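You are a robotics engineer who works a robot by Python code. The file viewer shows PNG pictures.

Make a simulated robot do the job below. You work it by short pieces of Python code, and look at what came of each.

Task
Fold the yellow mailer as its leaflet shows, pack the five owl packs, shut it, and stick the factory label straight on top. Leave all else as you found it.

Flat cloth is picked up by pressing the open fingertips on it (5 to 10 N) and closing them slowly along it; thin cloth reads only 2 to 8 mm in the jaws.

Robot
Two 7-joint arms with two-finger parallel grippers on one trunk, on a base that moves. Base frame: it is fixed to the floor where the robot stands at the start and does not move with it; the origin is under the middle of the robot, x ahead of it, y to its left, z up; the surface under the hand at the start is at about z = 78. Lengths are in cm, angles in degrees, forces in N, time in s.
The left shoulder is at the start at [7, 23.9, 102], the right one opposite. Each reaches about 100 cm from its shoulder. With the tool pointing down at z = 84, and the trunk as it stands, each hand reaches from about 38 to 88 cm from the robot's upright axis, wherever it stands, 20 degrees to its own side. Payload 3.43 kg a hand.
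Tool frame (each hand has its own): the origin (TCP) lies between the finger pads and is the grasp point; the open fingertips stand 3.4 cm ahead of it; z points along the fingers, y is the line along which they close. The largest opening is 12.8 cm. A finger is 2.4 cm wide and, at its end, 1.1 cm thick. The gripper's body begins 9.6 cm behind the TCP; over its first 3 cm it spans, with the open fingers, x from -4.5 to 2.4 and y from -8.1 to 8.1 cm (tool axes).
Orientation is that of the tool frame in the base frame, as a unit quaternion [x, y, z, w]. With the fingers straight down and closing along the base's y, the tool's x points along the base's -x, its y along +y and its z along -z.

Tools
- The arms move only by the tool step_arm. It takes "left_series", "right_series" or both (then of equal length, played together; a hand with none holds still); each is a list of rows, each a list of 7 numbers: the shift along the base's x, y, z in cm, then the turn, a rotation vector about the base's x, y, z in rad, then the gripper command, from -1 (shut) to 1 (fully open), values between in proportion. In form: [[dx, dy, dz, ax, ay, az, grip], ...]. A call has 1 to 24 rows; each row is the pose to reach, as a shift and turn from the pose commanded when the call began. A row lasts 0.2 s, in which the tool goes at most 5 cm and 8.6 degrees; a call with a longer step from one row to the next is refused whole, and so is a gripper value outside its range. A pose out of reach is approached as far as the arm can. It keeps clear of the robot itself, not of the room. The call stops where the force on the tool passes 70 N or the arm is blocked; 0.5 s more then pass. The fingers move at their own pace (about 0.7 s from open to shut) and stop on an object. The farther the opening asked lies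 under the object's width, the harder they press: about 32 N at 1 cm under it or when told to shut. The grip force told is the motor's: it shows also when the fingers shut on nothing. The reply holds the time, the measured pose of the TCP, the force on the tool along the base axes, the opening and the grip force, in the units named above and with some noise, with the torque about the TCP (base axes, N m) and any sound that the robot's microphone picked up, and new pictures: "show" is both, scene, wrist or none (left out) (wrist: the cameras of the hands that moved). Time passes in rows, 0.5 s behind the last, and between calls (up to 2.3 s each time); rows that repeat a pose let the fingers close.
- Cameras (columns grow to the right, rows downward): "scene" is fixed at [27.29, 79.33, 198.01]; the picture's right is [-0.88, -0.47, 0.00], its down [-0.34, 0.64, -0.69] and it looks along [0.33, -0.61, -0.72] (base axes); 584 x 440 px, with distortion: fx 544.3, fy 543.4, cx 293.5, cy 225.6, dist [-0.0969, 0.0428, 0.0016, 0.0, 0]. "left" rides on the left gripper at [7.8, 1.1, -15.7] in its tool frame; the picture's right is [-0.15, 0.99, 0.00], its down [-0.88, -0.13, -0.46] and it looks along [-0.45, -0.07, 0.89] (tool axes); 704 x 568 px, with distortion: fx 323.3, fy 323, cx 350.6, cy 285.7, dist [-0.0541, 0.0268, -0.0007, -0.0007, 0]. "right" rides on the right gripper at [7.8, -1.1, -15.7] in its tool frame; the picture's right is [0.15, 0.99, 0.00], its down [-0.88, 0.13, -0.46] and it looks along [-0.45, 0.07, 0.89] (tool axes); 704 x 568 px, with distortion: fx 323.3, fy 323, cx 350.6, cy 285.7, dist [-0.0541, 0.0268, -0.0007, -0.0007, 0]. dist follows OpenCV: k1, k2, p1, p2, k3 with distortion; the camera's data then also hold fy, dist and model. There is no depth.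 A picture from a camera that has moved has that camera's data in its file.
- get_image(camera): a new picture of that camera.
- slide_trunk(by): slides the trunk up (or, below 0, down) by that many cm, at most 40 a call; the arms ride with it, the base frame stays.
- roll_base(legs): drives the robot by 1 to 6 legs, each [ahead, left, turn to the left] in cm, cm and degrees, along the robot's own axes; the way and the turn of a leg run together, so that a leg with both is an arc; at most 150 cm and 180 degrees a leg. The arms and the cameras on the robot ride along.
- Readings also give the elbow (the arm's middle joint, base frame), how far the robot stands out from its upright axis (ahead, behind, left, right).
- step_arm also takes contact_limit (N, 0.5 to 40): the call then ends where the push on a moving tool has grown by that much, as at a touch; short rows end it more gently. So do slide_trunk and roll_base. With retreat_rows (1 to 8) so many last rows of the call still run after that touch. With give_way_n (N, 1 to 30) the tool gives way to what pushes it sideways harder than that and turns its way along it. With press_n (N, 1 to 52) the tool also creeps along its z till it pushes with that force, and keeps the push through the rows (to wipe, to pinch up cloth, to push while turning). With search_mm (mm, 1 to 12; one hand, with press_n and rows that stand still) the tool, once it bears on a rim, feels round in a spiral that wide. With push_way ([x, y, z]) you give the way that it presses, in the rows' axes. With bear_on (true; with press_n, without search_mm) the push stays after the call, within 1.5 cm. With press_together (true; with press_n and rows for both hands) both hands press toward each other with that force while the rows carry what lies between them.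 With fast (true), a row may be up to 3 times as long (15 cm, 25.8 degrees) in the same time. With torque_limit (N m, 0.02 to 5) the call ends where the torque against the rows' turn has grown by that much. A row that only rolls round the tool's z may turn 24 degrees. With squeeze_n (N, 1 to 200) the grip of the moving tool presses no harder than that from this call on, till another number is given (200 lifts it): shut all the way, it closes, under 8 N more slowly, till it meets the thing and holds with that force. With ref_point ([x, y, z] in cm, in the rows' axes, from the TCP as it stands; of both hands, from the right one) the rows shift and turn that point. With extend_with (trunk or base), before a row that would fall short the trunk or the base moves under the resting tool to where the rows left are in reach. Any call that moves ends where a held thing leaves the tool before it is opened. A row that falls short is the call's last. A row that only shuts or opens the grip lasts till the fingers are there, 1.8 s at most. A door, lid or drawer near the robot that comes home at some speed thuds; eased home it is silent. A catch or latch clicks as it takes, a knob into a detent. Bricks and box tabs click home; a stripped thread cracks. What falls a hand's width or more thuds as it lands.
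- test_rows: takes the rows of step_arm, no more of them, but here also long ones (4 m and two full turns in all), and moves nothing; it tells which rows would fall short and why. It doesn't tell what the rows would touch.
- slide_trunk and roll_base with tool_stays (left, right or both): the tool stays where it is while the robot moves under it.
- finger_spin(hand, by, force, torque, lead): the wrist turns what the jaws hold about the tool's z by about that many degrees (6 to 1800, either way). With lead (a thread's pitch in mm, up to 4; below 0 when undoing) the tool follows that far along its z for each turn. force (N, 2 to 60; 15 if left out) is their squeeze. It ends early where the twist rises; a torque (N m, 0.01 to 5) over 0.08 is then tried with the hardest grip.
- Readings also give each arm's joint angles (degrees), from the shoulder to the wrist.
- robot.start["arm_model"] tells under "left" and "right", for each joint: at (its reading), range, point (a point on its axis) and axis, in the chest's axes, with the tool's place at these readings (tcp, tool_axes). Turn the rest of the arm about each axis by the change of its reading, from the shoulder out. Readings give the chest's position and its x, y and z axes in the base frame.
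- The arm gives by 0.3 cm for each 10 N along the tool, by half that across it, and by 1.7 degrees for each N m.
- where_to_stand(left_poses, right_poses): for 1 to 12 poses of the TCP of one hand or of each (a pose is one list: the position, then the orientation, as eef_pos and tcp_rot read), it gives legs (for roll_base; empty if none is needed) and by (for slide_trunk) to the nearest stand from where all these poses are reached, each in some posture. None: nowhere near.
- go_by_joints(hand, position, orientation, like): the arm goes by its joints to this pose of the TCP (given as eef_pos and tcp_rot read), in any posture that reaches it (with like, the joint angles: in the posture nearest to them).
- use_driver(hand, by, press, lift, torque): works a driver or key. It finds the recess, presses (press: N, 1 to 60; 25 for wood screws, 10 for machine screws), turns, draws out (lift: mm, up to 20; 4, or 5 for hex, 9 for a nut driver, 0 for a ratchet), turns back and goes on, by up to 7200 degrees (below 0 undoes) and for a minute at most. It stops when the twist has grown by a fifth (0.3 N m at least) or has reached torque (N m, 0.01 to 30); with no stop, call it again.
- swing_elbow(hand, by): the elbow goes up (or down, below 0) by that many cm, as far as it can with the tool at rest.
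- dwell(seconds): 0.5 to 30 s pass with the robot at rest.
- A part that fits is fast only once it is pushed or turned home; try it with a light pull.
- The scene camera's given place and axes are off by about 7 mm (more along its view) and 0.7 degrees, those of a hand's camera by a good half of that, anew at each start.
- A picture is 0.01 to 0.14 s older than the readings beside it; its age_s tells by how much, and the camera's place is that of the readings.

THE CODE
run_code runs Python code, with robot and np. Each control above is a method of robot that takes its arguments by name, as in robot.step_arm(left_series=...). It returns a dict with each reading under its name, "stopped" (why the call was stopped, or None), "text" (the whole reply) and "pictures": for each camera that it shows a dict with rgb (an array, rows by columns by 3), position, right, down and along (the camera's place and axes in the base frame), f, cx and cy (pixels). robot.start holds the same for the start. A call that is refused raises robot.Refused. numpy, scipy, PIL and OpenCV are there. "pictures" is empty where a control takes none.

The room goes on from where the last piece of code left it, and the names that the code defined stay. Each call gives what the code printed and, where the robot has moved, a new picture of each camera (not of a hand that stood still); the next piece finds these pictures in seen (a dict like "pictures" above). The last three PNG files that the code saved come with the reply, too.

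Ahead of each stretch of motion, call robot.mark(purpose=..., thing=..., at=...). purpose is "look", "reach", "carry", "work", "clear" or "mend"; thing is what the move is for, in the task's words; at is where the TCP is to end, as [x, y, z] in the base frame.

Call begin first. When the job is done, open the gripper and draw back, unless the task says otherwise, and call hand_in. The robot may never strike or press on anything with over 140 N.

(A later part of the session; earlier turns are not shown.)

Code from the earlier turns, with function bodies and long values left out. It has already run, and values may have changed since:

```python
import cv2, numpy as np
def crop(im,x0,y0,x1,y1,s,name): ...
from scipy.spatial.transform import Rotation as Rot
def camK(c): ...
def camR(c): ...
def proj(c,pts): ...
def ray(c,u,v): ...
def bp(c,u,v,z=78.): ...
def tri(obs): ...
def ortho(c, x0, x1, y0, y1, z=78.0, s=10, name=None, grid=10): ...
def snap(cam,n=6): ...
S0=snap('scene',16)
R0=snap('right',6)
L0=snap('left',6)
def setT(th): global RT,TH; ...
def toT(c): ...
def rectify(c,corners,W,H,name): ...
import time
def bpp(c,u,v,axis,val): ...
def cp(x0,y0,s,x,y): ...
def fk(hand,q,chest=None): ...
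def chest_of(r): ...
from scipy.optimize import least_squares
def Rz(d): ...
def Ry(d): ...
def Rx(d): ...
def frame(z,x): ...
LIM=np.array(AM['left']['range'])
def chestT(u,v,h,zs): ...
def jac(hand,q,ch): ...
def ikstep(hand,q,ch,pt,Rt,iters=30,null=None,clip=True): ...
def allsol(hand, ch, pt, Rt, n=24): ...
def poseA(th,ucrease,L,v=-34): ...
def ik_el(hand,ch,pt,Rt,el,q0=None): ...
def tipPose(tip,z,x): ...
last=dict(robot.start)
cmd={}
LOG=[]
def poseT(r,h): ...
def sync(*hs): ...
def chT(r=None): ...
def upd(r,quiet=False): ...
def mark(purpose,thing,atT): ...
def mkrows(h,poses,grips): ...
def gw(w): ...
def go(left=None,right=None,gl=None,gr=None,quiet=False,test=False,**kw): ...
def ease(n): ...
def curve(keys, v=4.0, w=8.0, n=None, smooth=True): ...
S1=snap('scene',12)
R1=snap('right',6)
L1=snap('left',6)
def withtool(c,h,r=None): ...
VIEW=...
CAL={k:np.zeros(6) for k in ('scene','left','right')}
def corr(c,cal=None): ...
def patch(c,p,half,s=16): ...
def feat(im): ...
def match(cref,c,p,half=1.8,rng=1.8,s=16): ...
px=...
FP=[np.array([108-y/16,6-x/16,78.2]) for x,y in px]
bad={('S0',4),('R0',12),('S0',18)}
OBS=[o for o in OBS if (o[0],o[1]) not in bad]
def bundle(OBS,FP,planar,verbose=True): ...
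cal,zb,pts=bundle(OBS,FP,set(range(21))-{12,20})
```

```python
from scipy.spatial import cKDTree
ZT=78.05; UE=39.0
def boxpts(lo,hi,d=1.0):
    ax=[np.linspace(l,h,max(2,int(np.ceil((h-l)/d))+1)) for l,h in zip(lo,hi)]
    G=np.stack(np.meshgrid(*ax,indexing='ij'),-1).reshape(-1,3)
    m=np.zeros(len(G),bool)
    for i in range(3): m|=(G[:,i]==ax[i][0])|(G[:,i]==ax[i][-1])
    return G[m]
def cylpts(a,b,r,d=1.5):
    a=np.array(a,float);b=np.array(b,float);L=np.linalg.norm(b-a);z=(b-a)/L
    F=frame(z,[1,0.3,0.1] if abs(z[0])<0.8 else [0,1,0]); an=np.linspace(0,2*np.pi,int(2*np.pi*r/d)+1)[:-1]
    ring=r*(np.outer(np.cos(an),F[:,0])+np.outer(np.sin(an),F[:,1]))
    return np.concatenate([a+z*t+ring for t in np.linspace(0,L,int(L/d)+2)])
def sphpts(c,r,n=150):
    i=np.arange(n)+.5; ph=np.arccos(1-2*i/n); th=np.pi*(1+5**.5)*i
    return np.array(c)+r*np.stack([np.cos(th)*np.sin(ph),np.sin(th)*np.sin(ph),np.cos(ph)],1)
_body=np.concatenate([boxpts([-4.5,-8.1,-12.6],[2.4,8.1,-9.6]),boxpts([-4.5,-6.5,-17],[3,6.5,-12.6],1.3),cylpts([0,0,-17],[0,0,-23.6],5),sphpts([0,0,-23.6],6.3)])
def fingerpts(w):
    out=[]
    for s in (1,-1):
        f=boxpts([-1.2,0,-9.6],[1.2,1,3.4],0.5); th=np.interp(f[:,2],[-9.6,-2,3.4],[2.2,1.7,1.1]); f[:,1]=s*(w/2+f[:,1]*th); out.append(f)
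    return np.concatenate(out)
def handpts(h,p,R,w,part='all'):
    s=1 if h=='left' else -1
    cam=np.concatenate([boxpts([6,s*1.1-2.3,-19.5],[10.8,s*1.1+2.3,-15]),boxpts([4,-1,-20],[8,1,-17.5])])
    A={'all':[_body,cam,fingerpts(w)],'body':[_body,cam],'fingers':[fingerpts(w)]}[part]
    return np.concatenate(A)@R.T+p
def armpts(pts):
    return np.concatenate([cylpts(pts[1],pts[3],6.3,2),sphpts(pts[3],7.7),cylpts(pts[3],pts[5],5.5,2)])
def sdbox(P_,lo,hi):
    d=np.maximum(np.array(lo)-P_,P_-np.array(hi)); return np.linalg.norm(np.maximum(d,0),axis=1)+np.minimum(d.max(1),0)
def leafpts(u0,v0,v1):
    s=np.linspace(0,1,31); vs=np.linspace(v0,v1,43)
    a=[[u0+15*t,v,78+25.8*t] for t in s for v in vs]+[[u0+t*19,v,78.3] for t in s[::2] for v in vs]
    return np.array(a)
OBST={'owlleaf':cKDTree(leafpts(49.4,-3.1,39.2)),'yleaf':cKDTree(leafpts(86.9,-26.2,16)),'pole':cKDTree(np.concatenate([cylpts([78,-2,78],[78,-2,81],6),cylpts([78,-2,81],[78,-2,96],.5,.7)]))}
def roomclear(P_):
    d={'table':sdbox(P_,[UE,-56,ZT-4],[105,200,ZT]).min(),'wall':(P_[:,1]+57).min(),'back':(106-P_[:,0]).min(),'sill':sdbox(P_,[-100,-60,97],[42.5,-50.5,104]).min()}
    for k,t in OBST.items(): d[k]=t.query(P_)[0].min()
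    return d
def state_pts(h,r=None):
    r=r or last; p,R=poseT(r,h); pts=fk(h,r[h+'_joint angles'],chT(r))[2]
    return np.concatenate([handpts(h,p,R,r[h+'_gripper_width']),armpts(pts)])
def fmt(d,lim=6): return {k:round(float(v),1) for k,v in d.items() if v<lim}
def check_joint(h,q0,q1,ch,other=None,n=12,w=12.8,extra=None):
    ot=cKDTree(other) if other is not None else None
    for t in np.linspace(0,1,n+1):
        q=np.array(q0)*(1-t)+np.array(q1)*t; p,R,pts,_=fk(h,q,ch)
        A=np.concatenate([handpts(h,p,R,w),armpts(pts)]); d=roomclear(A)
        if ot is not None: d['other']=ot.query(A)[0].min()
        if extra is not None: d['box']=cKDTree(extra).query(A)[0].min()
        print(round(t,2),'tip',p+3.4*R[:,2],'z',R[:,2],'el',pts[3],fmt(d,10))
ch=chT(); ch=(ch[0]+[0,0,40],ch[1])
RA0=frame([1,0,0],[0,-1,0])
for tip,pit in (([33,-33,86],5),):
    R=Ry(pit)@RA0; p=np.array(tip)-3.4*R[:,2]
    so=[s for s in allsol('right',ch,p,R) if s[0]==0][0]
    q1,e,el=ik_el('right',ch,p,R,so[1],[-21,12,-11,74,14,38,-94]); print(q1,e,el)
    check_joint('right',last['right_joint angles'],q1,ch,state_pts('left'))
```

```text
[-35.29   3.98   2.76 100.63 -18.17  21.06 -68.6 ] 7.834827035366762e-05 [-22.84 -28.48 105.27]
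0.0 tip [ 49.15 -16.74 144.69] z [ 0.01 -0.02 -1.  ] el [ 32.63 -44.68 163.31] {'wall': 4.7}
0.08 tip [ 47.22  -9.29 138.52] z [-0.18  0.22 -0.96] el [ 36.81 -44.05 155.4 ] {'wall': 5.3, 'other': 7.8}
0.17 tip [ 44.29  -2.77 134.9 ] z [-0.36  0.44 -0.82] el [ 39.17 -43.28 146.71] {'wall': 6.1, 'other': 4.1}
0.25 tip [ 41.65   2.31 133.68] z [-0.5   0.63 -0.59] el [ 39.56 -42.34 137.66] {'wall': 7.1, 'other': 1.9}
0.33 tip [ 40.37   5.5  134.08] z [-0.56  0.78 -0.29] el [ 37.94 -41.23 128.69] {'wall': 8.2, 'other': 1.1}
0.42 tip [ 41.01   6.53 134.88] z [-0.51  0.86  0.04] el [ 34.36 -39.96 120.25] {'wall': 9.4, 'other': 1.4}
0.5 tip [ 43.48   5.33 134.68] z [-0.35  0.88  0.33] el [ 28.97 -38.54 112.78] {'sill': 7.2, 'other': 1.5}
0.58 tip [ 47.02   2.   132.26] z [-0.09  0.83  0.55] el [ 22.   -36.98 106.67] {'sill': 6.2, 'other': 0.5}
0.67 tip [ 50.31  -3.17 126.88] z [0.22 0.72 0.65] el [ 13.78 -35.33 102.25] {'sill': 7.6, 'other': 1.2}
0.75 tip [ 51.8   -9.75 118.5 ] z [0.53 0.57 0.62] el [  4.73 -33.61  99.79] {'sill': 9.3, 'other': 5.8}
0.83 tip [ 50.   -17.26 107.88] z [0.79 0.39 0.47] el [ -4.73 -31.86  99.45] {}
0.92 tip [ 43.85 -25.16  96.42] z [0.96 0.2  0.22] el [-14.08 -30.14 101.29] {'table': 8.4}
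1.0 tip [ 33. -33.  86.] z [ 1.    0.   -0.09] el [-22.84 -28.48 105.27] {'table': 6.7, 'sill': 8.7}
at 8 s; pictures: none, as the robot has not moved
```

```python
q0=LOG[0]['right_joint angles']; pa=poseT(LOG[0],'right'); pb=poseT(LOG[1],'right'); ch=chT()
q=np.array(q0)
for p,R in curve([pa,pb],v=1): q,e,pts=ikstep('right',q,ch,p,R)
print(q,pts[3],LOG[1]['right_joint angles'])
q=np.array(robot.start['right_joint angles']); c0=chT(robot.start); c1=chT(LOG[0]); p,R=poseT(robot.start,'right')
for t in np.linspace(0,1,20):
    q,e,pts=ikstep('right',q,(c0[0]*(1-t)+c1[0]*t,Rz(17.4-23.4*t)),p,R)
print(q,pts[3],q0)
def sim(h,poses,q0=None,ch=None,other=None,w=12.8,extra=None,every=1,lim=6):
    q=np.array(q0 if q0 is not None else last[h+'_joint angles']); ch=ch or chT()
    ot=cKDTree(other) if other is not None else None; et=cKDTree(extra) if extra is not None else None
    for i,(p,R) in enumerate(poses):
        qo=q; q,e,pts=ikstep(h,q,ch,p,R)
        if i%every and i!=len(poses)-1: continue
        A=np.concatenate([handpts(h,p,R,w),armpts(pts)]); d=roomclear(A)
        if ot is not None: d['other']=ot.query(A)[0].min()
        if et is not None: d['box']=et.query(A)[0].min()
        print(i,'tip',p+3.4*R[:,2],'el',np.round(pts[3]),'q',np.round(q).astype(int),'' if e<0.1 else f'ERR {e:.1f}',fmt(d,lim))
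    return q
ch40=(ch[0]+[0,0,40],ch[1]); p,R=cmd['right']
def tp(tip,R): return (np.array(tip,float)-3.4*R[:,2],R)
path=curve([(p+[0,0,40],R),tp([50,-22,118],Ry(45)@Rz(0)@frame([1,0,0],[0,-.6,-.8])),tp([42,-24,97],Ry(20)@RA0),tp([33,-33,82],RA0)])
print(len(path)); sim('right',path,ch=ch40,other=state_pts('left'),every=2)
```

```text
[ 109.55   20.53  -71.96   89.39  -70.88  114.82 -135.37] [ 36.4  -43.82 116.75] [121.4, 22.5, -89.5, 90.5, -61.3, 102.4, -140.0]
[ 109.86    8.88  -73.2    79.39  -72.57  112.24 -126.52] [ 38.85 -35.29 117.67] [109.6, 10.1, -71.9, 81.3, -72.3, 112.1, -125.6]
21
0 tip [ 49.76 -17.39 142.21] el [ 33. -46. 162.] q [ 120   25  -90   95  -65   99 -140]  {'wall': 3.1}
2 tip [ 50.18 -19.04 134.75] el [ 32. -50. 159.] q [ 116   31  -93  112  -80   88 -134]  {'wall': -0.9}
4 tip [ 50.3  -20.53 127.43] el [ 31. -53. 155.] q [ 112   35  -99  128 -101   81 -124]  {'wall': -3.6}
6 tip [ 50.12 -21.71 120.27] el [ 32. -54. 149.] q [ 103   36 -108  139 -131   83 -112]  {'wall': -4.8}
8 tip [ 49.3  -22.53 113.85] el [ 34. -53. 143.] q [  95   34 -119  143 -156   90 -112]  {'wall': -3.5}
10 tip [ 47.44 -23.01 108.24] el [ 34. -53. 141.] q [  91   33 -119  142 -156   92 -126] ERR 4.6 {'wall': -3.1}
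12 tip [ 44.96 -23.39 102.92] el [ 35. -51. 138.] q [  86   31 -119  140 -156   95 -139] ERR 8.9 {'wall': -2.0}
14 tip [ 42.24 -23.93  97.49] el [ 35. -52. 138.] q [  86   32 -119  140 -156   91 -154] ERR 15.1 {'wall': -2.6}
16 tip [ 39.05 -26.13  91.45] el [ 35. -52. 138.] q [  86   32 -119  141 -156   92 -155] ERR 22.8 {'wall': -2.6}
18 tip [ 35.69 -29.83  86.  ] el [ 28. -57. 130.] q [  72   42 -118  131 -156   81 -165] ERR 23.5 {'table': 4.0, 'wall': -8.0}
20 tip [ 33. -33.  82.] el [ 26. -58. 127.] q [  66   44 -118  124 -156   77 -167] ERR 26.4 {'wall': -8.8}
at 8 s; pictures: none, as the robot has not moved
```

```python
def ik_sw(h,ch,p,R,sw,br):
    so=allsol(h,ch,p,R)
    if not so: return None
    els=np.array([s[1] for s in so]); sws=[s[0] for s in so]; el=np.array([np.interp(sw,sws,els[:,i]) for i in range(3)])
    best=None
    for q5 in (0,-100,100):
      for q7 in (-90,90):
        def f(q):
            pp,RR,pts,_=fk(h,q,ch)
            return np.r_[pp-p,20*Rot.from_matrix(R@RR.T).as_rotvec(),0.05*(pts[3]-el)]
        lo=LIM[:,0].copy();hi=LIM[:,1].copy()
        if br>0: lo[5]=0
        else: hi[5]=0
        r=least_squares(f,[10,10,-20,90,q5,50*br,q7],bounds=(lo,hi),max_nfev=40)
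        if best is None or r.cost<best.cost-1e-3: best=r
        if best.cost<0.01: return best.x
    return None
def eval_joint(h,q0,q1,ch,ot,n=12):
    tips=[];dm={}
    for t in np.linspace(0,1,n+1):
        q=np.array(q0)*(1-t)+np.array(q1)*t; p,R,pts,_=fk(h,q,ch); tips.append(p)
        A=np.concatenate([handpts(h,p,R,12.8)[::4],armpts(pts)[::2]]); d=roomclear(A)
        for k,o in ot.items(): d[k]=o.query(A)[0].min()
        for k,v in d.items(): dm[k]=min(dm.get(k,99),v)
    tips=np.array(tips); u=(tips[-1]-tips[0]); L=np.linalg.norm(u); u/=L
    return np.linalg.norm(np.diff(tips,axis=0),axis=1).sum()/L,np.linalg.norm(np.cross(tips-tips[0],u),axis=1).max(),dm
Lp=state_pts('left'); ot={'Lstay':cKDTree(Lp),'Lride':cKDTree(Lp+[0,0,40])}
t0=time.time()
for tip,pit in (([33,-34,84],0),([38,-34,92],30),([40,-34,92],55)):
    R=Ry(pit)@RA0; p=np.array(tip)-3.4*R[:,2]
    for sw in (-15,0,20):
        for br in (1,-1):
            q1=ik_sw('right',ch40,p,R,sw,br)
            if q1 is None: continue
            a,b,d=eval_joint('right',last['right_joint angles'],q1,ch40,ot)
            print(tip,pit,sw,np.round(q1),round(a,2),round(b),fmt(d,12))
print(time.time()-t0)
```

```text
[33, -34, 84] 0 -15 [-31.  -2.  12.  91. -31.  35. -60.] 1.41 23 {'table': 5.7, 'wall': 4.7, 'sill': 8.6, 'Lstay': 0.3, 'Lride': 0.1}
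[33, -34, 84] 0 -15 [-31.  -5.  15.  91. 144. -37. 124.] 2.24 29 {'table': 1.4, 'wall': 4.7, 'sill': 9.5, 'Lstay': 9.6, 'Lride': 0.1}
[33, -34, 84] 0 0 [-32.   5.   3.  91. -11.  32. -75.] 1.37 22 {'table': 5.8, 'wall': 4.7, 'sill': 5.9, 'Lstay': 0.6, 'Lride': 0.1}
[33, -34, 84] 0 0 [-32.   3.   5.  91. 164. -33. 109.] 2.17 29 {'table': 1.0, 'wall': 4.7, 'sill': 6.5, 'owlleaf': 11.7, 'Lstay': 9.7, 'Lride': 0.1}
[33, -34, 84] 0 20 [ -31.   17.  -13.   91.   25.   34. -103.] 1.3 18 {'table': 5.9, 'wall': 4.6, 'sill': 1.8, 'Lstay': 3.5, 'Lride': 0.1}
[33, -34, 84] 0 20 [ -31.   17.  -13.   91. -155.  -34.   77.] 1.51 33 {'table': -0.2, 'wall': 4.6, 'sill': 1.8, 'owlleaf': 2.6, 'Lstay': 4.5, 'Lride': 3.3}
[38, -34, 92] 30 -15 [ -23.  -19.   25.  128. -145.   53.   42.] 1.65 28 {'table': 9.1, 'wall': 4.7, 'sill': 5.7, 'Lstay': 0.2, 'Lride': 0.1}
[38, -34, 92] 30 -15 [ -23.  -19.   25.  128.   35.  -53. -138.] 2.5 28 {'table': 9.1, 'wall': 4.7, 'sill': 5.7, 'Lstay': 3.8, 'Lride': 0.1}
[38, -34, 92] 30 0 [ -27.   -8.   15.  128. -152.   46.   58.] 1.54 28 {'table': 9.1, 'wall': 4.7, 'sill': 5.7, 'owlleaf': 9.9, 'Lstay': 0.1, 'Lride': 0.3}
[38, -34, 92] 30 0 [ -27.   -8.   15.  128.   27.  -46. -122.] 2.24 27 {'table': 9.1, 'wall': 4.7, 'sill': 5.7, 'Lstay': 2.7, 'Lride': 0.0}
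[38, -34, 92] 30 20 [ -29.    5.    5.  128. -164.   40.   79.] 1.45 27 {'table': 9.1, 'wall': 4.7, 'sill': 5.7, 'owlleaf': 7.9, 'Lstay': 0.1, 'Lride': 0.9}
[38, -34, 92] 30 20 [-29.   8.   2. 128.  12. -39. -94.] 1.9 25 {'table': 9.1, 'wall': 4.7, 'sill': 4.7, 'Lstay': 2.6, 'Lride': 0.1}
[40, -34, 92] 55 -15 [  -8.  -13.   17.  132.    6.  -89. -117.] 2.68 28 {'table': 11.0, 'wall': 4.7, 'sill': 6.8, 'Lstay': 3.9, 'Lride': 0.1}
[40, -34, 92] 55 0 [ -10.   -1.    8.  132.    8.  -87. -102.] 2.44 26 {'table': 11.0, 'wall': 4.7, 'sill': 6.8, 'Lstay': 2.9, 'Lride': 0.1}
[40, -34, 92] 55 20 [-11.  15.  -4. 132.  11. -84. -83.] 2.14 23 {'table': 11.0, 'wall': 4.7, 'sill': 2.7, 'Lstay': 3.4, 'Lride': 0.0}
4.875931262969971
at 8 s; pictures: none, as the robot has not moved
```

```python
q=np.array(last['left_joint angles']); p,R=cmd['left']; pf,Rf,_,_=fk('left',q,ch)
for t in np.linspace(0,1,20): q,e,pts=ikstep('left',q,(ch[0]+[0,0,40*t],ch[1]),pf,Rf)
print('left after trunk',np.round(q),pts[3])
RLw=frame([0,-0.5,-0.866],[-1,0,0])
pathL=curve([(p,R),tp([32,2,90],RLw)])
Rp=state_pts('right')+[0,0,40]
qL=sim('left',pathL,q0=q,ch=ch40,other=Rp,lim=10)
pL,RL,ptsL,_=fk('left',qL,ch40); Lw=np.concatenate([handpts('left',pL,RL,0),armpts(ptsL)]); ot={'L':cKDTree(Lw)}
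for tip,pit,yaw in (([32,-34.5,80],0,0),([32,-30,82],0,0),([33,-26,84],0,0),([33,-26,84],0,15),([33,-30,84],0,15)):
    R=Rz(yaw)@Ry(pit)@RA0; p=np.array(tip)-3.4*R[:,2]
    for sw in (0,10,20):
        q1=ik_sw('right',ch40,p,R,sw,1)
        if q1 is None: continue
        a,b,d=eval_joint('right',last['right_joint angles'],q1,ch40,ot,n=20)
        print(tip,pit,yaw,sw,np.round(q1),round(a,2),round(b,1),fmt(d,15))
```

```text
left after trunk [  70.   36.  -86.  118. -108.   91.  -99.] [ 40.97  38.92 129.52]
0 tip [ 44.97   5.04 100.34] el [ 40.  41. 128.] q [  67   39  -85  119 -110   86  -99]  {}
1 tip [42.11  4.36 98.01] el [ 37.  43. 126.] q [  62   42  -85  123 -114   80  -97]  {}
2 tip [39.25  3.68 95.71] el [ 35.  44. 124.] q [  56   44  -85  126 -119   73  -96]  {}
3 tip [36.4   3.01 93.45] el [ 32.  46. 122.] q [  51   47  -85  128 -124   66  -95]  {}
4 tip [33.56  2.36 91.22] el [ 29.  48. 120.] q [  44   49  -86  129 -130   58  -95]  {}
5 tip [32.  2. 90.] el [ 27.  48. 119.] q [  41   50  -86  129 -133   54  -95]  {}
[32, -34.5, 80] 0 0 0 [-29.   5.   3.  81. -10.  39. -77.] 1.33 20.5 {'table': 0.4, 'wall': 4.7, 'sill': 5.9, 'owlleaf': 12.2}
[32, -34.5, 80] 0 0 10 [-29.  11.  -5.  81.   6.  39. -88.] 1.3 19.3 {'table': 0.3, 'wall': 4.7, 'sill': 3.8, 'owlleaf': 13.4}
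[32, -34.5, 80] 0 0 20 [-28.  16. -14.  81.  22.  41. -99.] 1.27 17.9 {'table': 0.3, 'wall': 4.7, 'sill': 1.9, 'owlleaf': 14.7}
[32, -30, 82] 0 0 0 [-32.   4.  -2.  87.  -3.  35. -85.] 1.34 21.4 {'table': 2.3, 'wall': 4.7, 'sill': 6.6, 'owlleaf': 12.2, 'L': 13.4}
[32, -30, 82] 0 0 10 [-32.   7.  -7.  87.   7.  35. -93.] 1.32 20.5 {'table': 2.4, 'wall': 4.7, 'sill': 5.1, 'owlleaf': 12.8, 'L': 13.7}
[32, -30, 82] 0 0 20 [ -30.   13.  -15.   87.   23.   37. -105.] 1.29 18.9 {'table': 2.4, 'wall': 4.7, 'sill': 2.9, 'owlleaf': 14.1, 'L': 14.2}
[33, -26, 84] 0 0 0 [-33.  -2.  -1.  92. -12.  32. -82.] 1.39 23.2 {'table': 4.3, 'wall': 4.7, 'sill': 8.5, 'owlleaf': 11.5, 'L': 11.0}
[33, -26, 84] 0 0 10 [-32.   4.  -9.  92.   7.  31. -98.] 1.35 21.6 {'table': 4.2, 'wall': 4.7, 'sill': 6.4, 'owlleaf': 12.9, 'L': 11.3}
[33, -26, 84] 0 0 20 [ -31.   10.  -17.   92.   25.   34. -112.] 1.32 19.8 {'table': 4.2, 'wall': 4.7, 'sill': 4.1, 'owlleaf': 14.3, 'L': 12.0}
[33, -26, 84] 0 15 0 [-31.   4.   2.  91. -36.  38. -56.] 1.31 22.0 {'table': 3.7, 'wall': 4.7, 'sill': 6.5, 'owlleaf': 10.3, 'L': 11.2}
[33, -26, 84] 0 15 10 [-31.  10.  -6.  91. -20.  34. -67.] 1.28 20.8 {'table': 3.7, 'wall': 4.7, 'sill': 4.0, 'owlleaf': 11.1, 'L': 11.8}
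[33, -26, 84] 0 15 20 [-30.  16. -14.  91.  -2.  32. -81.] 1.25 19.1 {'table': 3.8, 'wall': 4.7, 'sill': 2.0, 'owlleaf': 12.3, 'L': 12.8}
[33, -30, 84] 0 15 0 [-31.   7.   4.  90. -34.  39. -53.] 1.3 21.2 {'table': 3.4, 'wall': 4.7, 'sill': 4.9, 'owlleaf': 10.8, 'L': 13.0}
[33, -30, 84] 0 15 10 [-31.  13.  -4.  90. -19.  36. -65.] 1.27 20.0 {'table': 3.5, 'wall': 4.7, 'sill': 2.7, 'owlleaf': 11.8, 'L': 13.4}
[33, -30, 84] 0 15 20 [-30.  20. -12.  90.  -2.  34. -78.] 1.24 18.5 {'table': 3.6, 'wall': 4.4, 'sill': 0.4, 'owlleaf': 13.2, 'L': 14.4}
at 8 s; pictures: none, as the robot has not moved
```

```python
mark('reach','yellow mailer',[32,3.7,93])
r=upd(robot.slide_trunk(by=40,tool_stays='left')); sync()
print(chT())
pathL=curve([cmd['left'],tp([32,2,90],RLw)])
sim('left',pathL,other=state_pts('right'),lim=10,every=2)
go(left=pathL,gl=-1,test=True)
```

```text
t 14.9 stopped: None {}
  left tip [ 46.54   5.33 101.62] z [-0. -0. -1.] F [ 0.02 -0.41 -0.4 ] M [-0.03  0.02 -0.03] w 12.78 0.2 el [ 40.96  38.62 129.6 ] q [  70   36  -86  118 -108   91  -99]
  right tip [ 49.55 -16.81 144.53] z [ 0.   -0.02 -1.  ] F [ 0.35 -0.1   0.  ] M [0.01 0.   0.01] w 12.8 0.1 el [ 32.71 -44.98 163.54] q [ 122   23  -90   91  -61  102 -140]
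(array([ -4.44,  -3.32, 142.08]), array([[ 0.99,  0.11,  0.  ],
       [-0.11,  0.99, -0.  ],
       [-0.  , -0.  ,  1.  ]]))
0 tip [ 44.97   4.97 100.32] el [ 40.  40. 128.] q [  67   38  -85  119 -110   87  -99]  {}
2 tip [39.25  3.64 95.7 ] el [ 35.  44. 124.] q [  57   44  -85  126 -119   74  -96]  {}
4 tip [33.56  2.34 91.21] el [ 29.  48. 120.] q [  44   49  -86  129 -130   58  -95]  {}
5 tip [32.  2. 90.] el [ 27.  48. 120.] q [  41   50  -86  129 -133   53  -95]  {}
test: every row is in reach
at 15 s; pictures: scene, right
```

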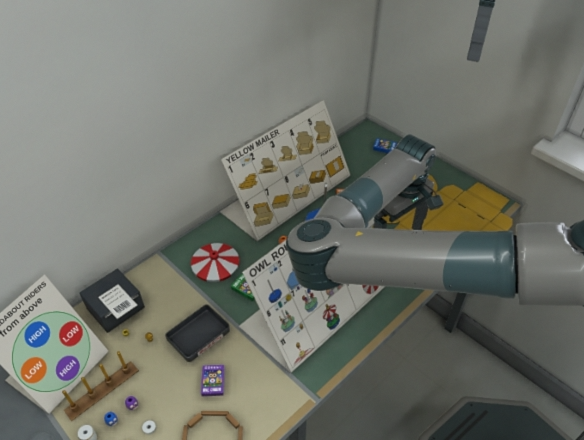

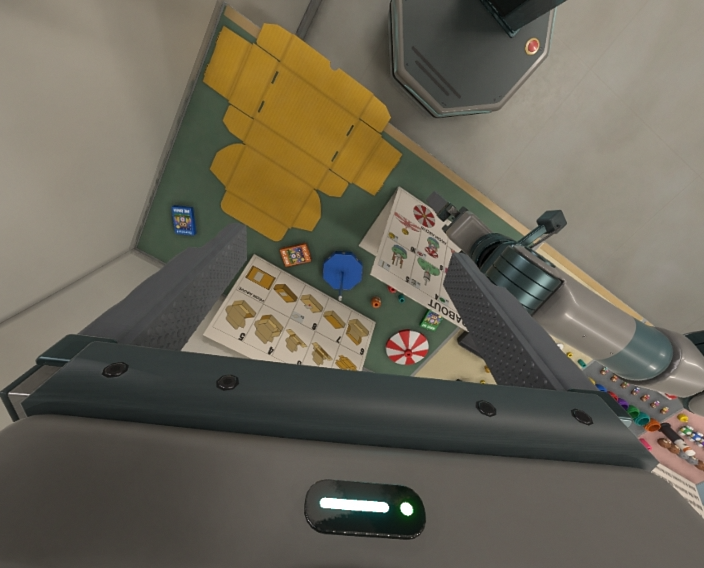

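```python
VIEW['R2']=withtool(snap('right',8),'right'); VIEW['L2']=withtool(snap('left',4),'left')
mark('reach','yellow mailer',pathL[-1][0])
r=go(left=pathL,gl=list(np.linspace(0.4,-1,4)))
VIEW['R3']=withtool(snap('right',8),'right'); VIEW['L3']=withtool(snap('left',6),'left'); VIEW['S3']=withtool(snap('scene',8),'scene')
ortho(corr(VIEW['R3']),30,112,-62,60,s=11,name='a.png',grid=10)
crop(VIEW['R3']['rgb'],500,270,704,530,5,'b.png')
crop(VIEW['R3']['rgb'],200,230,460,390,5,'c.png')
```

```text
t 17.3 stopped: None {"left joints allow a turn about the tool's z of": [130.0, -330.0]}
  left tip [31.9   1.78 90.08] z [ 0.   -0.5  -0.87] F [-1.2  -0.17 -0.1 ] M [ 0.03  0.02 -0.04] w 0.01 24.9 el [ 27.11  48.16 119.05] q [  40   50  -85  130 -134   54  -94]
  right tip [ 49.64 -16.71 144.44] z [ 0.   -0.02 -1.  ] F [-0.68  0.83  0.2 ] M [-0.02  0.03  0.04] w 12.8 0.2 el [ 32.39 -44.68 163.12] q [ 121   22  -90   91  -61  102 -140]
at 17 s; pictures: scene, left, a.png, b.png, c.png
```

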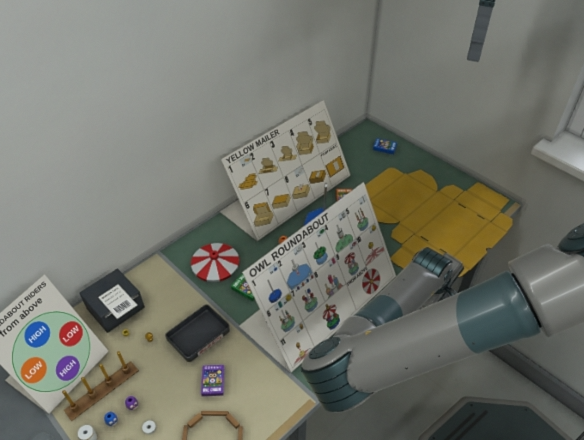

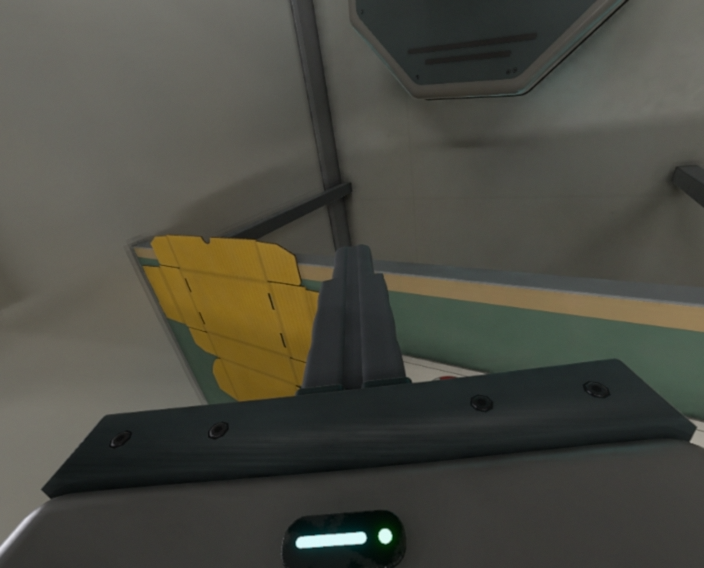

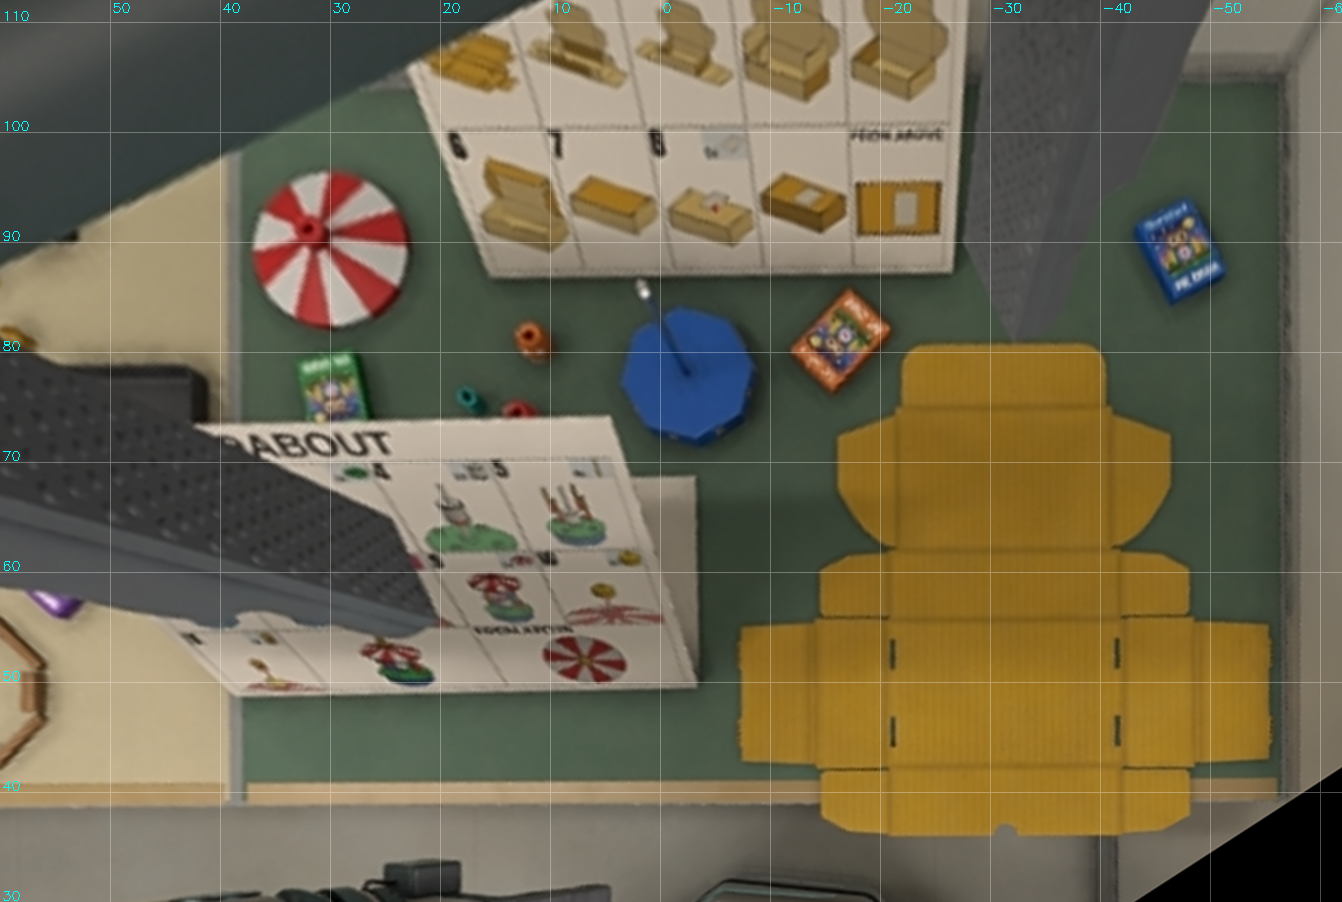

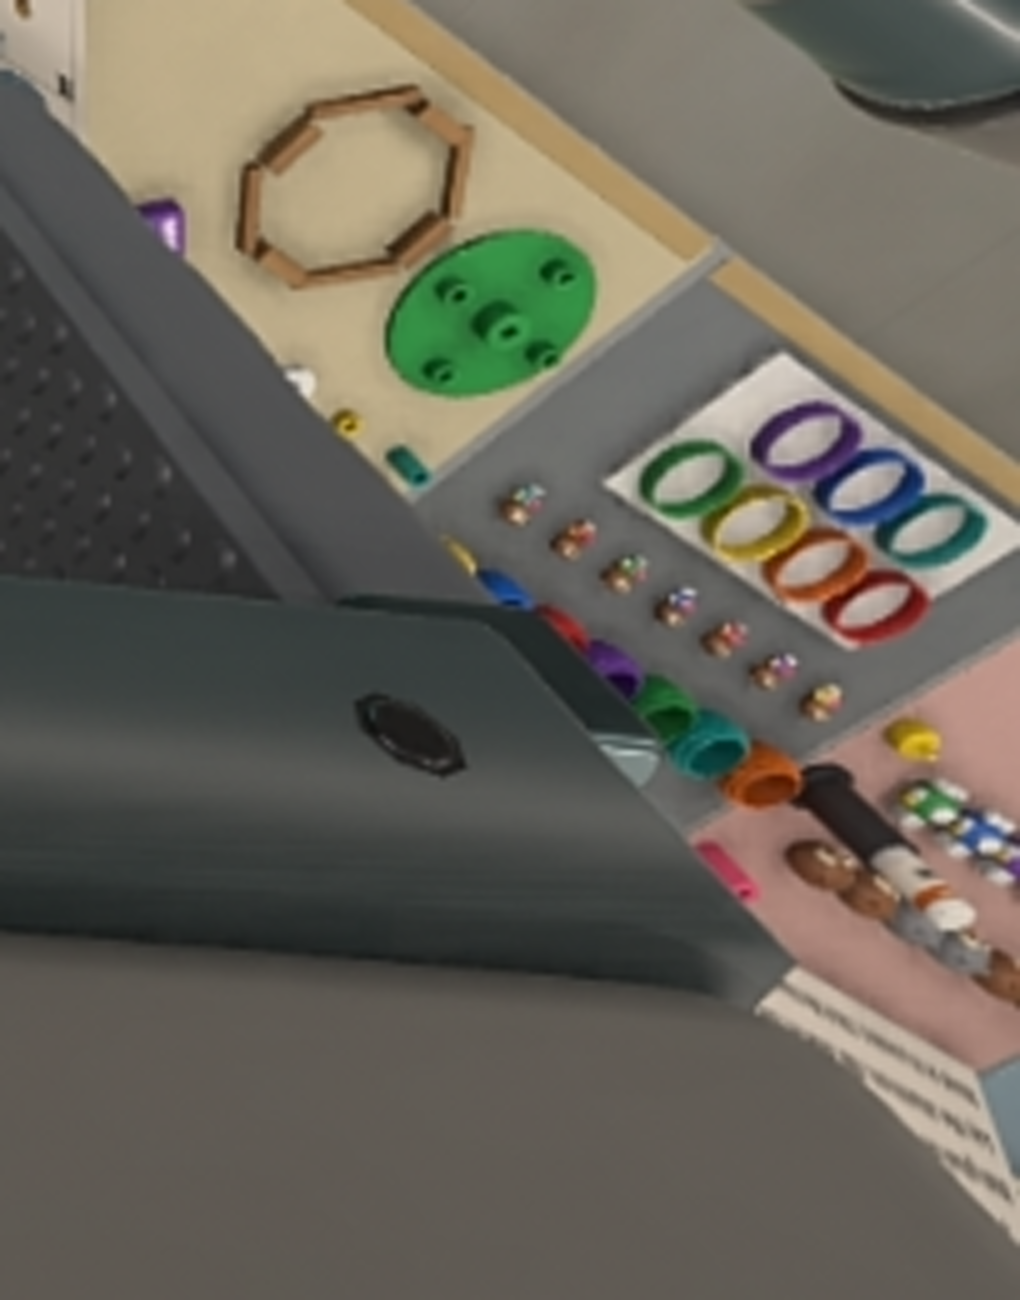

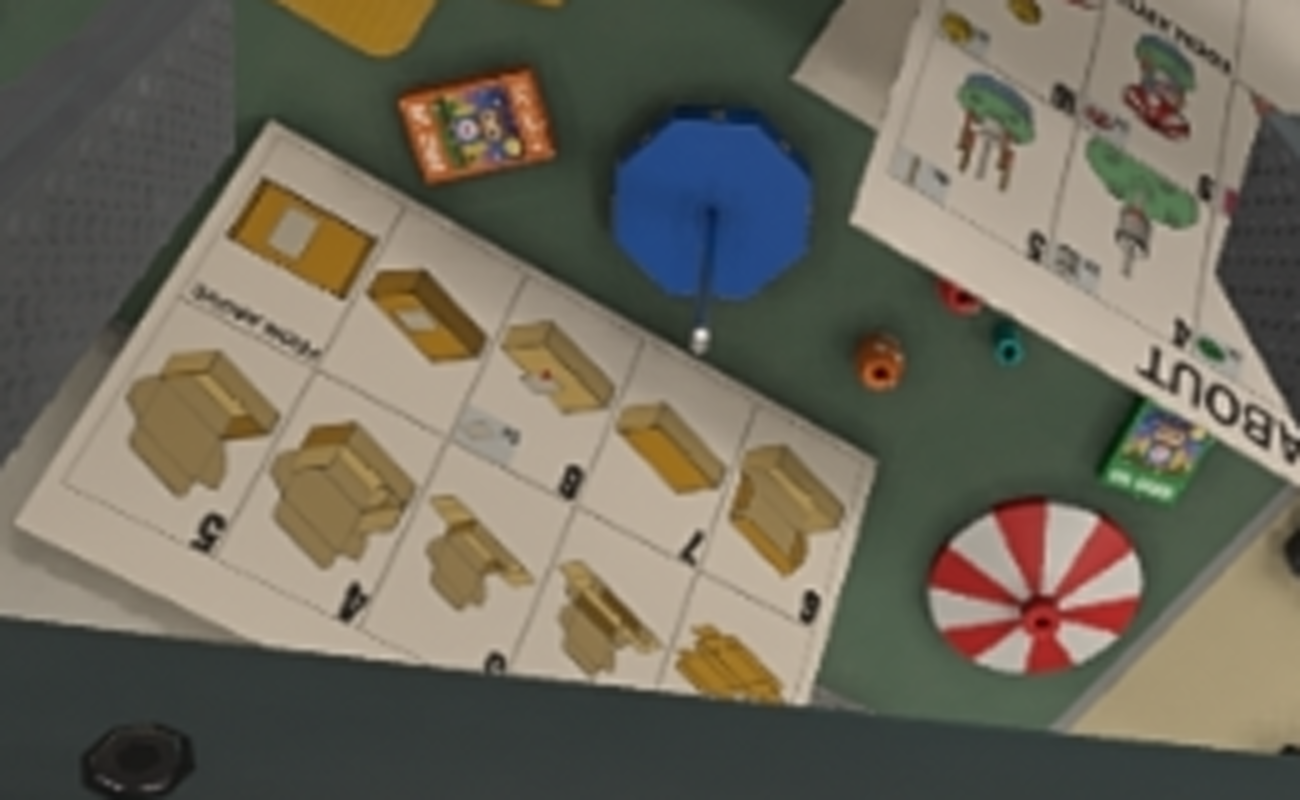

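```python
def addobs(keys,ref='R1',thr=0.93,idx=None):
    for i,p in enumerate(FPc):
        if idx is not None and i not in idx: continue
        line=''
        for k in keys:
            q,sc=match(corr(VIEW[ref]),corr(VIEW[k]),p,rng=1.0)
            if q is not None and sc>(0.8 if i<4 else thr):
                uv=proj(corr(VIEW[k]),q)[0]; H_,W_=VIEW[k]['rgb'].shape[:2]
                if 6<uv[0]<W_-6 and 6<uv[1]<H_-6: OBS.append((k,i,uv)); line+=f' {k}{(q-p)[:2]}'
        if line: print(i,line)
FPc=[bp(corr(VIEW['R1']),*proj(VIEW['R1'],p)[0],z=zb) for p in FP]
addobs(['R3','L3','S3'],idx=set(range(21))-{12,20,11,19})
cal,zb,pts=bundle(OBS,FP,set(range(21))-{12,20}); CAL.update(cal); print(pts[:4],pts[:4].mean(0))
Lw=state_pts('left'); ot={'L':cKDTree(Lw)}; ch=chT()
for tip,pit,yaw in (([33,-34.5,84],0,0),([38,-32,96],-10,0),([42,-28,104],-20,10),([36,-33,90],-10,0)):
    R=Rz(yaw)@Ry(pit)@RA0; p=np.array(tip)-3.4*R[:,2]
    for sw in (5,15):
        q1=ik_sw('right',ch,p,R,sw,1)
        if q1 is None: continue
        a,b,d=eval_joint('right',last['right_joint angles'],q1,ch,ot,n=20)
        print(tip,pit,yaw,sw,np.round(q1),round(a,2),round(b,1),fmt(d,15))
```

```text
0  R3[ 0.13 -0.25] L3[-0.04  0.06] S3[0.12 0.02]
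1  R3[-0.01 -0.27] L3[-0.1   0.03]
2  R3[ 0.1  -0.23] L3[-0.08  0.13] S3[0.04 0.03]
3  R3[ 0.05 -0.23] L3[-0.16  0.12] S3[-0.02  0.04]
4  R3[-0.04 -0.27]
5  R3[ 0.01 -0.3 ]
6  R3[ 0.   -0.33] L3[-0.12 -0.03]
7  R3[ 0.01 -0.24]
8  R3[ 0.01 -0.19] L3[-0.25  0.11] S3[-0.   -0.04]
9  R3[ 0.05 -0.19] L3[-0.19  0.08] S3[-0.01  0.02]
10  R3[ 0.05 -0.21] S3[0.04 0.05]
13  R3[ 0.01 -0.28] S3[0.01 0.  ]
14  R3[ 0.06 -0.17] L3[-0.2   0.17] S3[0.02 0.07]
15  R3[ 0.01 -0.26] S3[ 0.02 -0.06]
16  R3[ 0.04 -0.24] L3[-0.25  0.22] S3[-0.05  0.13]
17  R3[-0.01 -0.28] L3[-0.14  0.05]
18  R3[-0.   -0.19] S3[-0.01 -0.11]
{'scene': array([-0.01, -0.15,  0.13,  0.04,  0.29,  0.06]), 'left': array([-0.2 ,  0.  ,  0.13, -0.02,  0.03,  0.04]), 'right': array([ 0.09,  0.37,  0.09, -0.28, -0.08,  0.25])} z 78.26805988525165 sd z 0.17508773490305346 sd p0 [0.21 0.15 0.18] cost 14.683528367345192 109
[[ 52.49 -20.86  78.27]
 [ 45.42 -20.85  78.27]
 [ 52.46 -41.22  78.27]
 [ 45.46 -41.18  78.26]] [ 48.96 -31.03  78.27]
[33, -34.5, 84] 0 0 5 [-32.   8.  -1.  90.  -2.  32. -82.] 1.35 20.7 {'table': 3.7, 'wall': 4.8, 'sill': 4.7, 'owlleaf': 14.4, 'L': 15.0}
[33, -34.5, 84] 0 0 15 [-32.  14.  -9.  91.  16.  33. -96.] 1.32 19.1 {'table': 3.7, 'wall': 4.8, 'sill': 2.4}
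[38, -32, 96] -10 0 5 [-31.   6.  -2. 105.  -1.  26. -84.] 1.5 22.6 {'table': 10.1, 'wall': 4.8, 'sill': 5.5, 'L': 14.7}
[38, -32, 96] -10 0 15 [ -30.   13.   -9.  105.   21.   28. -103.] 1.46 20.8 {'table': 10.1, 'wall': 4.8, 'sill': 2.8}
[42, -28, 104] -20 10 5 [-25.  -0.   5. 108. -35.  34. -50.] 1.63 24.3 {'table': 14.7, 'wall': 4.8, 'sill': 7.9, 'L': 13.5}
[42, -28, 104] -20 10 15 [-25.   7.  -2. 108. -18.  30. -66.] 1.57 23.0 {'table': 14.7, 'wall': 4.8, 'sill': 5.4, 'L': 14.2}
[36, -33, 90] -10 0 5 [-30.   7.  -2.  93.  -0.  37. -84.] 1.38 20.9 {'table': 5.0, 'wall': 4.8, 'sill': 5.2}
[36, -33, 90] -10 0 15 [-29.  13. -10.  93.  16.  38. -97.] 1.34 19.4 {'table': 5.0, 'wall': 4.8, 'sill': 3.0}
at 17 s; pictures: none, as the robot has not moved
```

```python
ZB=78.17  # mid-plane of the board
R=RA0; p=np.array([33,-34.5,84])-3.4*R[:,2]; qg=ik_sw('right',ch,p,R,5,1); q0=np.array(last['right_joint angles'])
for t in (0.7,0.75,0.8,0.85,0.9):
    q1=q0*(1-t)+qg*t; a,b,d=eval_joint('right',q0,q1,ch,ot,n=20); print(t,np.round(q1),round(b,1),fmt(d,15))
t=0.8; q1=q0*(1-t)+qg*t; p1,R1_,_,_=fk('right',q1,ch)
path=curve([(p1,R1_),tp([37,-29,90],Ry(-5)@RA0),tp([33,-34.5,79.5],RA0)])
sim('right',path,q0=q1,other=Lw,lim=8)
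```

```text
0.7 [ 14.  13. -27.  91. -20.  53. -99.] 16.0 {'wall': 4.8, 'sill': 4.6, 'L': 14.9}
0.75 [  6.  12. -23.  91. -17.  50. -96.] 17.8 {'table': 14.6, 'wall': 4.8, 'sill': 4.7, 'owlleaf': 14.4, 'L': 14.9}
0.8 [ -1.  11. -18.  91. -14.  46. -93.] 18.9 {'table': 10.7, 'wall': 4.8, 'sill': 4.7, 'owlleaf': 14.4, 'L': 14.9}
0.85 [ -9.  10. -14.  91. -11.  43. -90.] 19.7 {'table': 9.7, 'wall': 4.8, 'sill': 4.6, 'owlleaf': 14.5, 'L': 14.9}
0.9 [-17.  10. -10.  91.  -8.  39. -88.] 20.2 {'table': 6.5, 'wall': 4.8, 'sill': 4.6, 'owlleaf': 14.5, 'L': 15.0}
0 tip [ 50.   -17.53 109.05] el [ -2. -35. 100.] q [ -5  11 -17  92 -13  45 -93]  {}
1 tip [ 47.6  -19.22 106.48] el [ -6. -34. 100.] q [-11  10 -15  95 -11  42 -93]  {}
2 tip [ 45.32 -20.95 103.73] el [-10. -33. 100.] q [-16   9 -13  97  -9  40 -93]  {}
3 tip [ 43.18 -22.73 100.82] el [-13. -32. 101.] q [-20   8 -11  98  -6  37 -92]  {}
4 tip [ 41.18 -24.56  97.76] el [-15. -31. 102.] q [-24   7  -9  99  -4  35 -92]  {}
5 tip [ 39.31 -26.41  94.57] el [-18. -30. 103.] q [-28   6  -7  99  -2  32 -91]  {'table': 8.0}
6 tip [ 37.6  -28.3   91.26] el [-19. -29. 103.] q [-30   5  -5  98   0  29 -90]  {'table': 5.7}
7 tip [ 36.04 -30.08  87.99] el [-20. -29. 104.] q [-31   5  -4  95   1  30 -88]  {'table': 3.5}
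8 tip [ 34.69 -31.8   84.71] el [-19. -31. 104.] q [-30   7  -4  90   2  33 -87]  {'table': 4.0}
9 tip [ 33.54 -33.54  81.37] el [-19. -32. 103.] q [-29   8  -4  83   2  37 -86]  {'table': 5.3}
10 tip [ 33.  -34.5  79.5] el [-18. -32. 103.] q [-28   9  -4  79   2  39 -85]  {'table': 6.1}
at 17 s; pictures: none, as the robot has not moved
```

```python
def joints(h,q=None,pose=None):
    if pose is None:
        p,R,_,_=fk(h,q,chT())
    else: p,R=pose
    r=upd(robot.go_by_joints(hand=h,position=[float(x) for x in RT@p],orientation=[float(x) for x in Rot.from_matrix(RT@R).as_quat()],like=[float(x) for x in q])); sync(h); return r
mark('reach','yellow mailer front wall',[35.3,-34.5,ZB])
t=0.72; q1=q0*(1-t)+qg*t
r=joints('right',q1)
path=curve([cmd['right'],tp([37,-29,91],Ry(-5)@RA0),tp([33,-34.5,80],RA0),tp([33.5,-34.5,ZB],RA0)])
print(len(path)); sim('right',path,other=Lw,lim=8,w=5,every=3); go(right=path,gr=gw(3),test=True)
```

```text
Traceback (most recent call last):
  File "code22", line 9, in <module>
    r=joints('right',q1)
  File "code22", line 6, in joints
    r=upd(robot.go_by_joints(hand=h,position=[float(x) for x in RT@p],orientation=[float(x) for x in Rot.from_matrix(RT@R).as_quat()],like=[float(x) for x in q])); sync(h); return r
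          ~~~~~~~~~~~~~~~~~~^^^^^^^^^^^^^^^^^^^^^^^^^^^^^^^^^^^^^^^^^^^^^^^^^^^^^^^^^^^^^^^^^^^^^^^^^^^^^^^^^^^^^^^^^^^^^^^^^^^^^^^^^^^^^^^^^^^^^^^^^^^^^^^^^^^^^
Refused: it found no way there; nothing moved
at 17 s; pictures: scene
```

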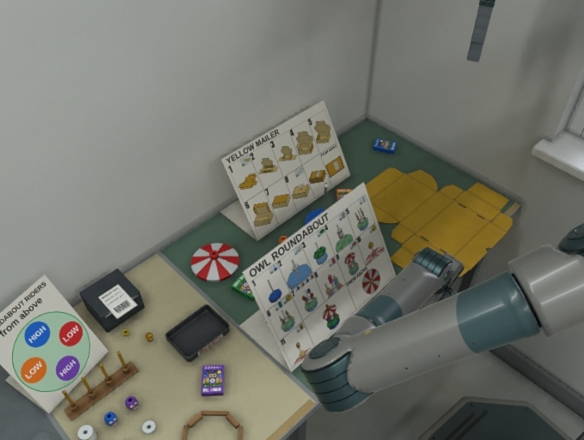

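```python
def poselist(p,R): return [float(x) for x in np.r_[RT@p,Rot.from_matrix(RT@R).as_quat()]]
for t in (0.3,0.5,0.72,1.0):
    q1=q0*(1-t)+qg*t; p1,R1_,_,_=fk('right',q1,ch)
    print(t,robot.where_to_stand(right_poses=[poselist(p1,R1_)])['text'])
ps=[fk('right',q0*(1-t)+qg*t,ch)[:2] for t in np.linspace(0,1,25)[1:]]
go(right=ps,test=True)
for t,(p,R) in zip(np.linspace(0,1,25)[1:],ps): print(round(t,2),p,R[:,2],p-23.6*R[:,2])
```

```text
0.3 legs: []
by: 0.0
0.5 legs: []
by: 0.0
0.72 legs: []
by: 0.0
1.0 legs: []
by: 0.0
test: right hand would fall short: row 18, 19, 20, 21, 22, 23, 24 (row 18: joint 3, 6 at its end (1 is at the shoulder); short by 1.4 cm and 84.0 degrees; another posture of the arm reaches the last pose; with extend_with the robot looks for a place from which the rows are in reach)
0.04 [ 48.58 -13.43 144.89] [-0.09  0.1  -0.99] [ 50.8  -15.79 168.27]
0.08 [ 47.73 -10.51 142.17] [-0.2   0.22 -0.96] [ 52.42 -15.62 164.73]
0.12 [ 46.7   -7.81 139.99] [-0.3   0.33 -0.89] [ 53.83 -15.57 161.1 ]
0.17 [ 45.62  -5.38 138.32] [-0.4   0.44 -0.81] [ 55.01 -15.65 157.38]
0.21 [ 44.62  -3.29 137.13] [-0.48  0.53 -0.7 ] [ 55.97 -15.86 153.57]
0.25 [ 43.82  -1.56 136.33] [-0.55  0.62 -0.56] [ 56.7  -16.18 149.65]
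0.29 [ 43.3   -0.25 135.82] [-0.59  0.69 -0.42] [ 57.18 -16.62 145.63]
0.33 [ 43.13   0.63 135.47] [-0.6   0.75 -0.26] [ 57.39 -17.17 141.51]
0.38 [ 43.32   1.06 135.15] [-0.59  0.8  -0.09] [ 57.32 -17.83 137.28]
0.42 [ 43.88   1.01 134.7 ] [-0.55  0.83  0.07] [ 56.92 -18.58 132.96]
0.46 [ 44.77   0.5  134.  ] [-0.48  0.84  0.23] [ 56.18 -19.43 128.56]
0.5 [ 45.9   -0.47 132.91] [-0.39  0.84  0.37] [ 55.06 -20.36 124.1 ]
0.54 [ 47.18  -1.88 131.32] [-0.27  0.83  0.5 ] [ 53.53 -21.36 119.61]
0.58 [ 48.46  -3.69 129.15] [-0.13  0.79  0.59] [ 51.56 -22.42 115.13]
0.62 [ 49.6   -5.88 126.36] [0.02 0.75 0.66] [ 49.13 -23.54 110.71]
0.67 [ 50.42  -8.41 122.94] [0.18 0.69 0.7 ] [ 46.21 -24.7  106.39]
0.71 [ 50.78 -11.21 118.91] [0.34 0.62 0.71] [ 42.79 -25.89 102.25]
0.75 [ 50.5  -14.26 114.36] [0.49 0.54 0.68] [ 38.87 -27.11  98.34]
0.79 [ 49.44 -17.48 109.38] [0.64 0.46 0.62] [ 34.45 -28.34  94.74]
0.83 [ 47.49 -20.82 104.12] [0.76 0.37 0.53] [ 29.56 -29.58  91.52]
0.88 [ 44.56 -24.25  98.75] [0.86 0.28 0.42] [ 24.21 -30.82  88.77]
0.92 [ 40.6  -27.7   93.47] [0.94 0.18 0.29] [ 18.47 -32.06  86.55]
0.96 [ 35.6  -31.13  88.48] [0.98 0.09 0.15] [ 12.37 -33.28  84.94]
1.0 [ 29.6 -34.5  84. ] [1. 0. 0.] [  6.  -34.5  84. ]
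at 17 s; pictures: scene
```

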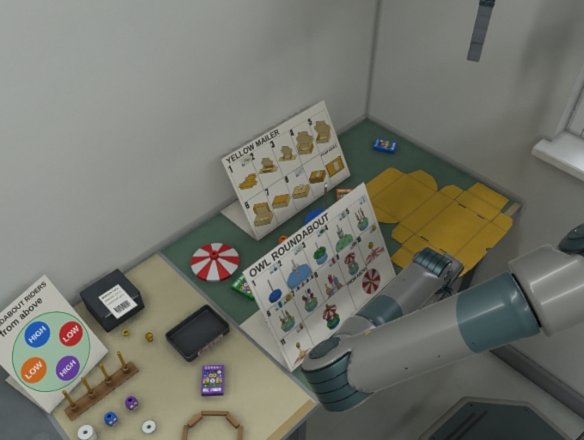

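```python
mark('reach','yellow mailer front wall',[35.3,-34.5,ZB])
done=False
for tip,sw,t in (([33,-34.5,86],0,1.0),([33,-30,86],-10,0.6),([33,-34.5,84],5,0.5)):
    p=np.array(tip)-3.4*RA0[:,2]; qg=ik_sw('right',ch,p,RA0,sw,1); q1=q0*(1-t)+qg*t
    print(np.round(q1),eval_joint('right',q0,q1,ch,ot,n=20)[1:])
    try:
        r=joints('right',q1); done=True; break
    except robot.Refused as e: print('refused',e)
```

```text
[-34.   5.   3.  95. -12.  30. -73.] (np.float64(21.94235509362282), {'table': np.float64(5.610581579682106), 'wall': np.float64(4.789015078464978), 'back': np.float64(43.680438589062376), 'sill': np.float64(5.933187428421164), 'owlleaf': np.float64(14.791503093593555), 'yleaf': np.float64(40.000221039407315), 'pole': np.float64(27.918167246122334), 'L': np.float64(14.24567279844399)})
t 25.2 stopped: None {}
  left tip [31.85  1.8  90.11] z [ 0.   -0.5  -0.87] F [-0.26 -0.19 -0.2 ] M [ 0.02 -0.04 -0.01] w 0.01 25.2 el [ 27.14  48.57 119.48] q [  40   50  -85  129 -134   54  -94]
  right tip [ 32.9  -34.34  86.04] z [1.   0.   0.01] F [ 0.44 -0.39 -0.4 ] M [ 0.02  0.03 -0.01] w 12.8 0.0 el [-21.85 -30.05 104.88] q [-34   6   3  95 -11  30 -74]
at 25 s; pictures: scene, right
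```

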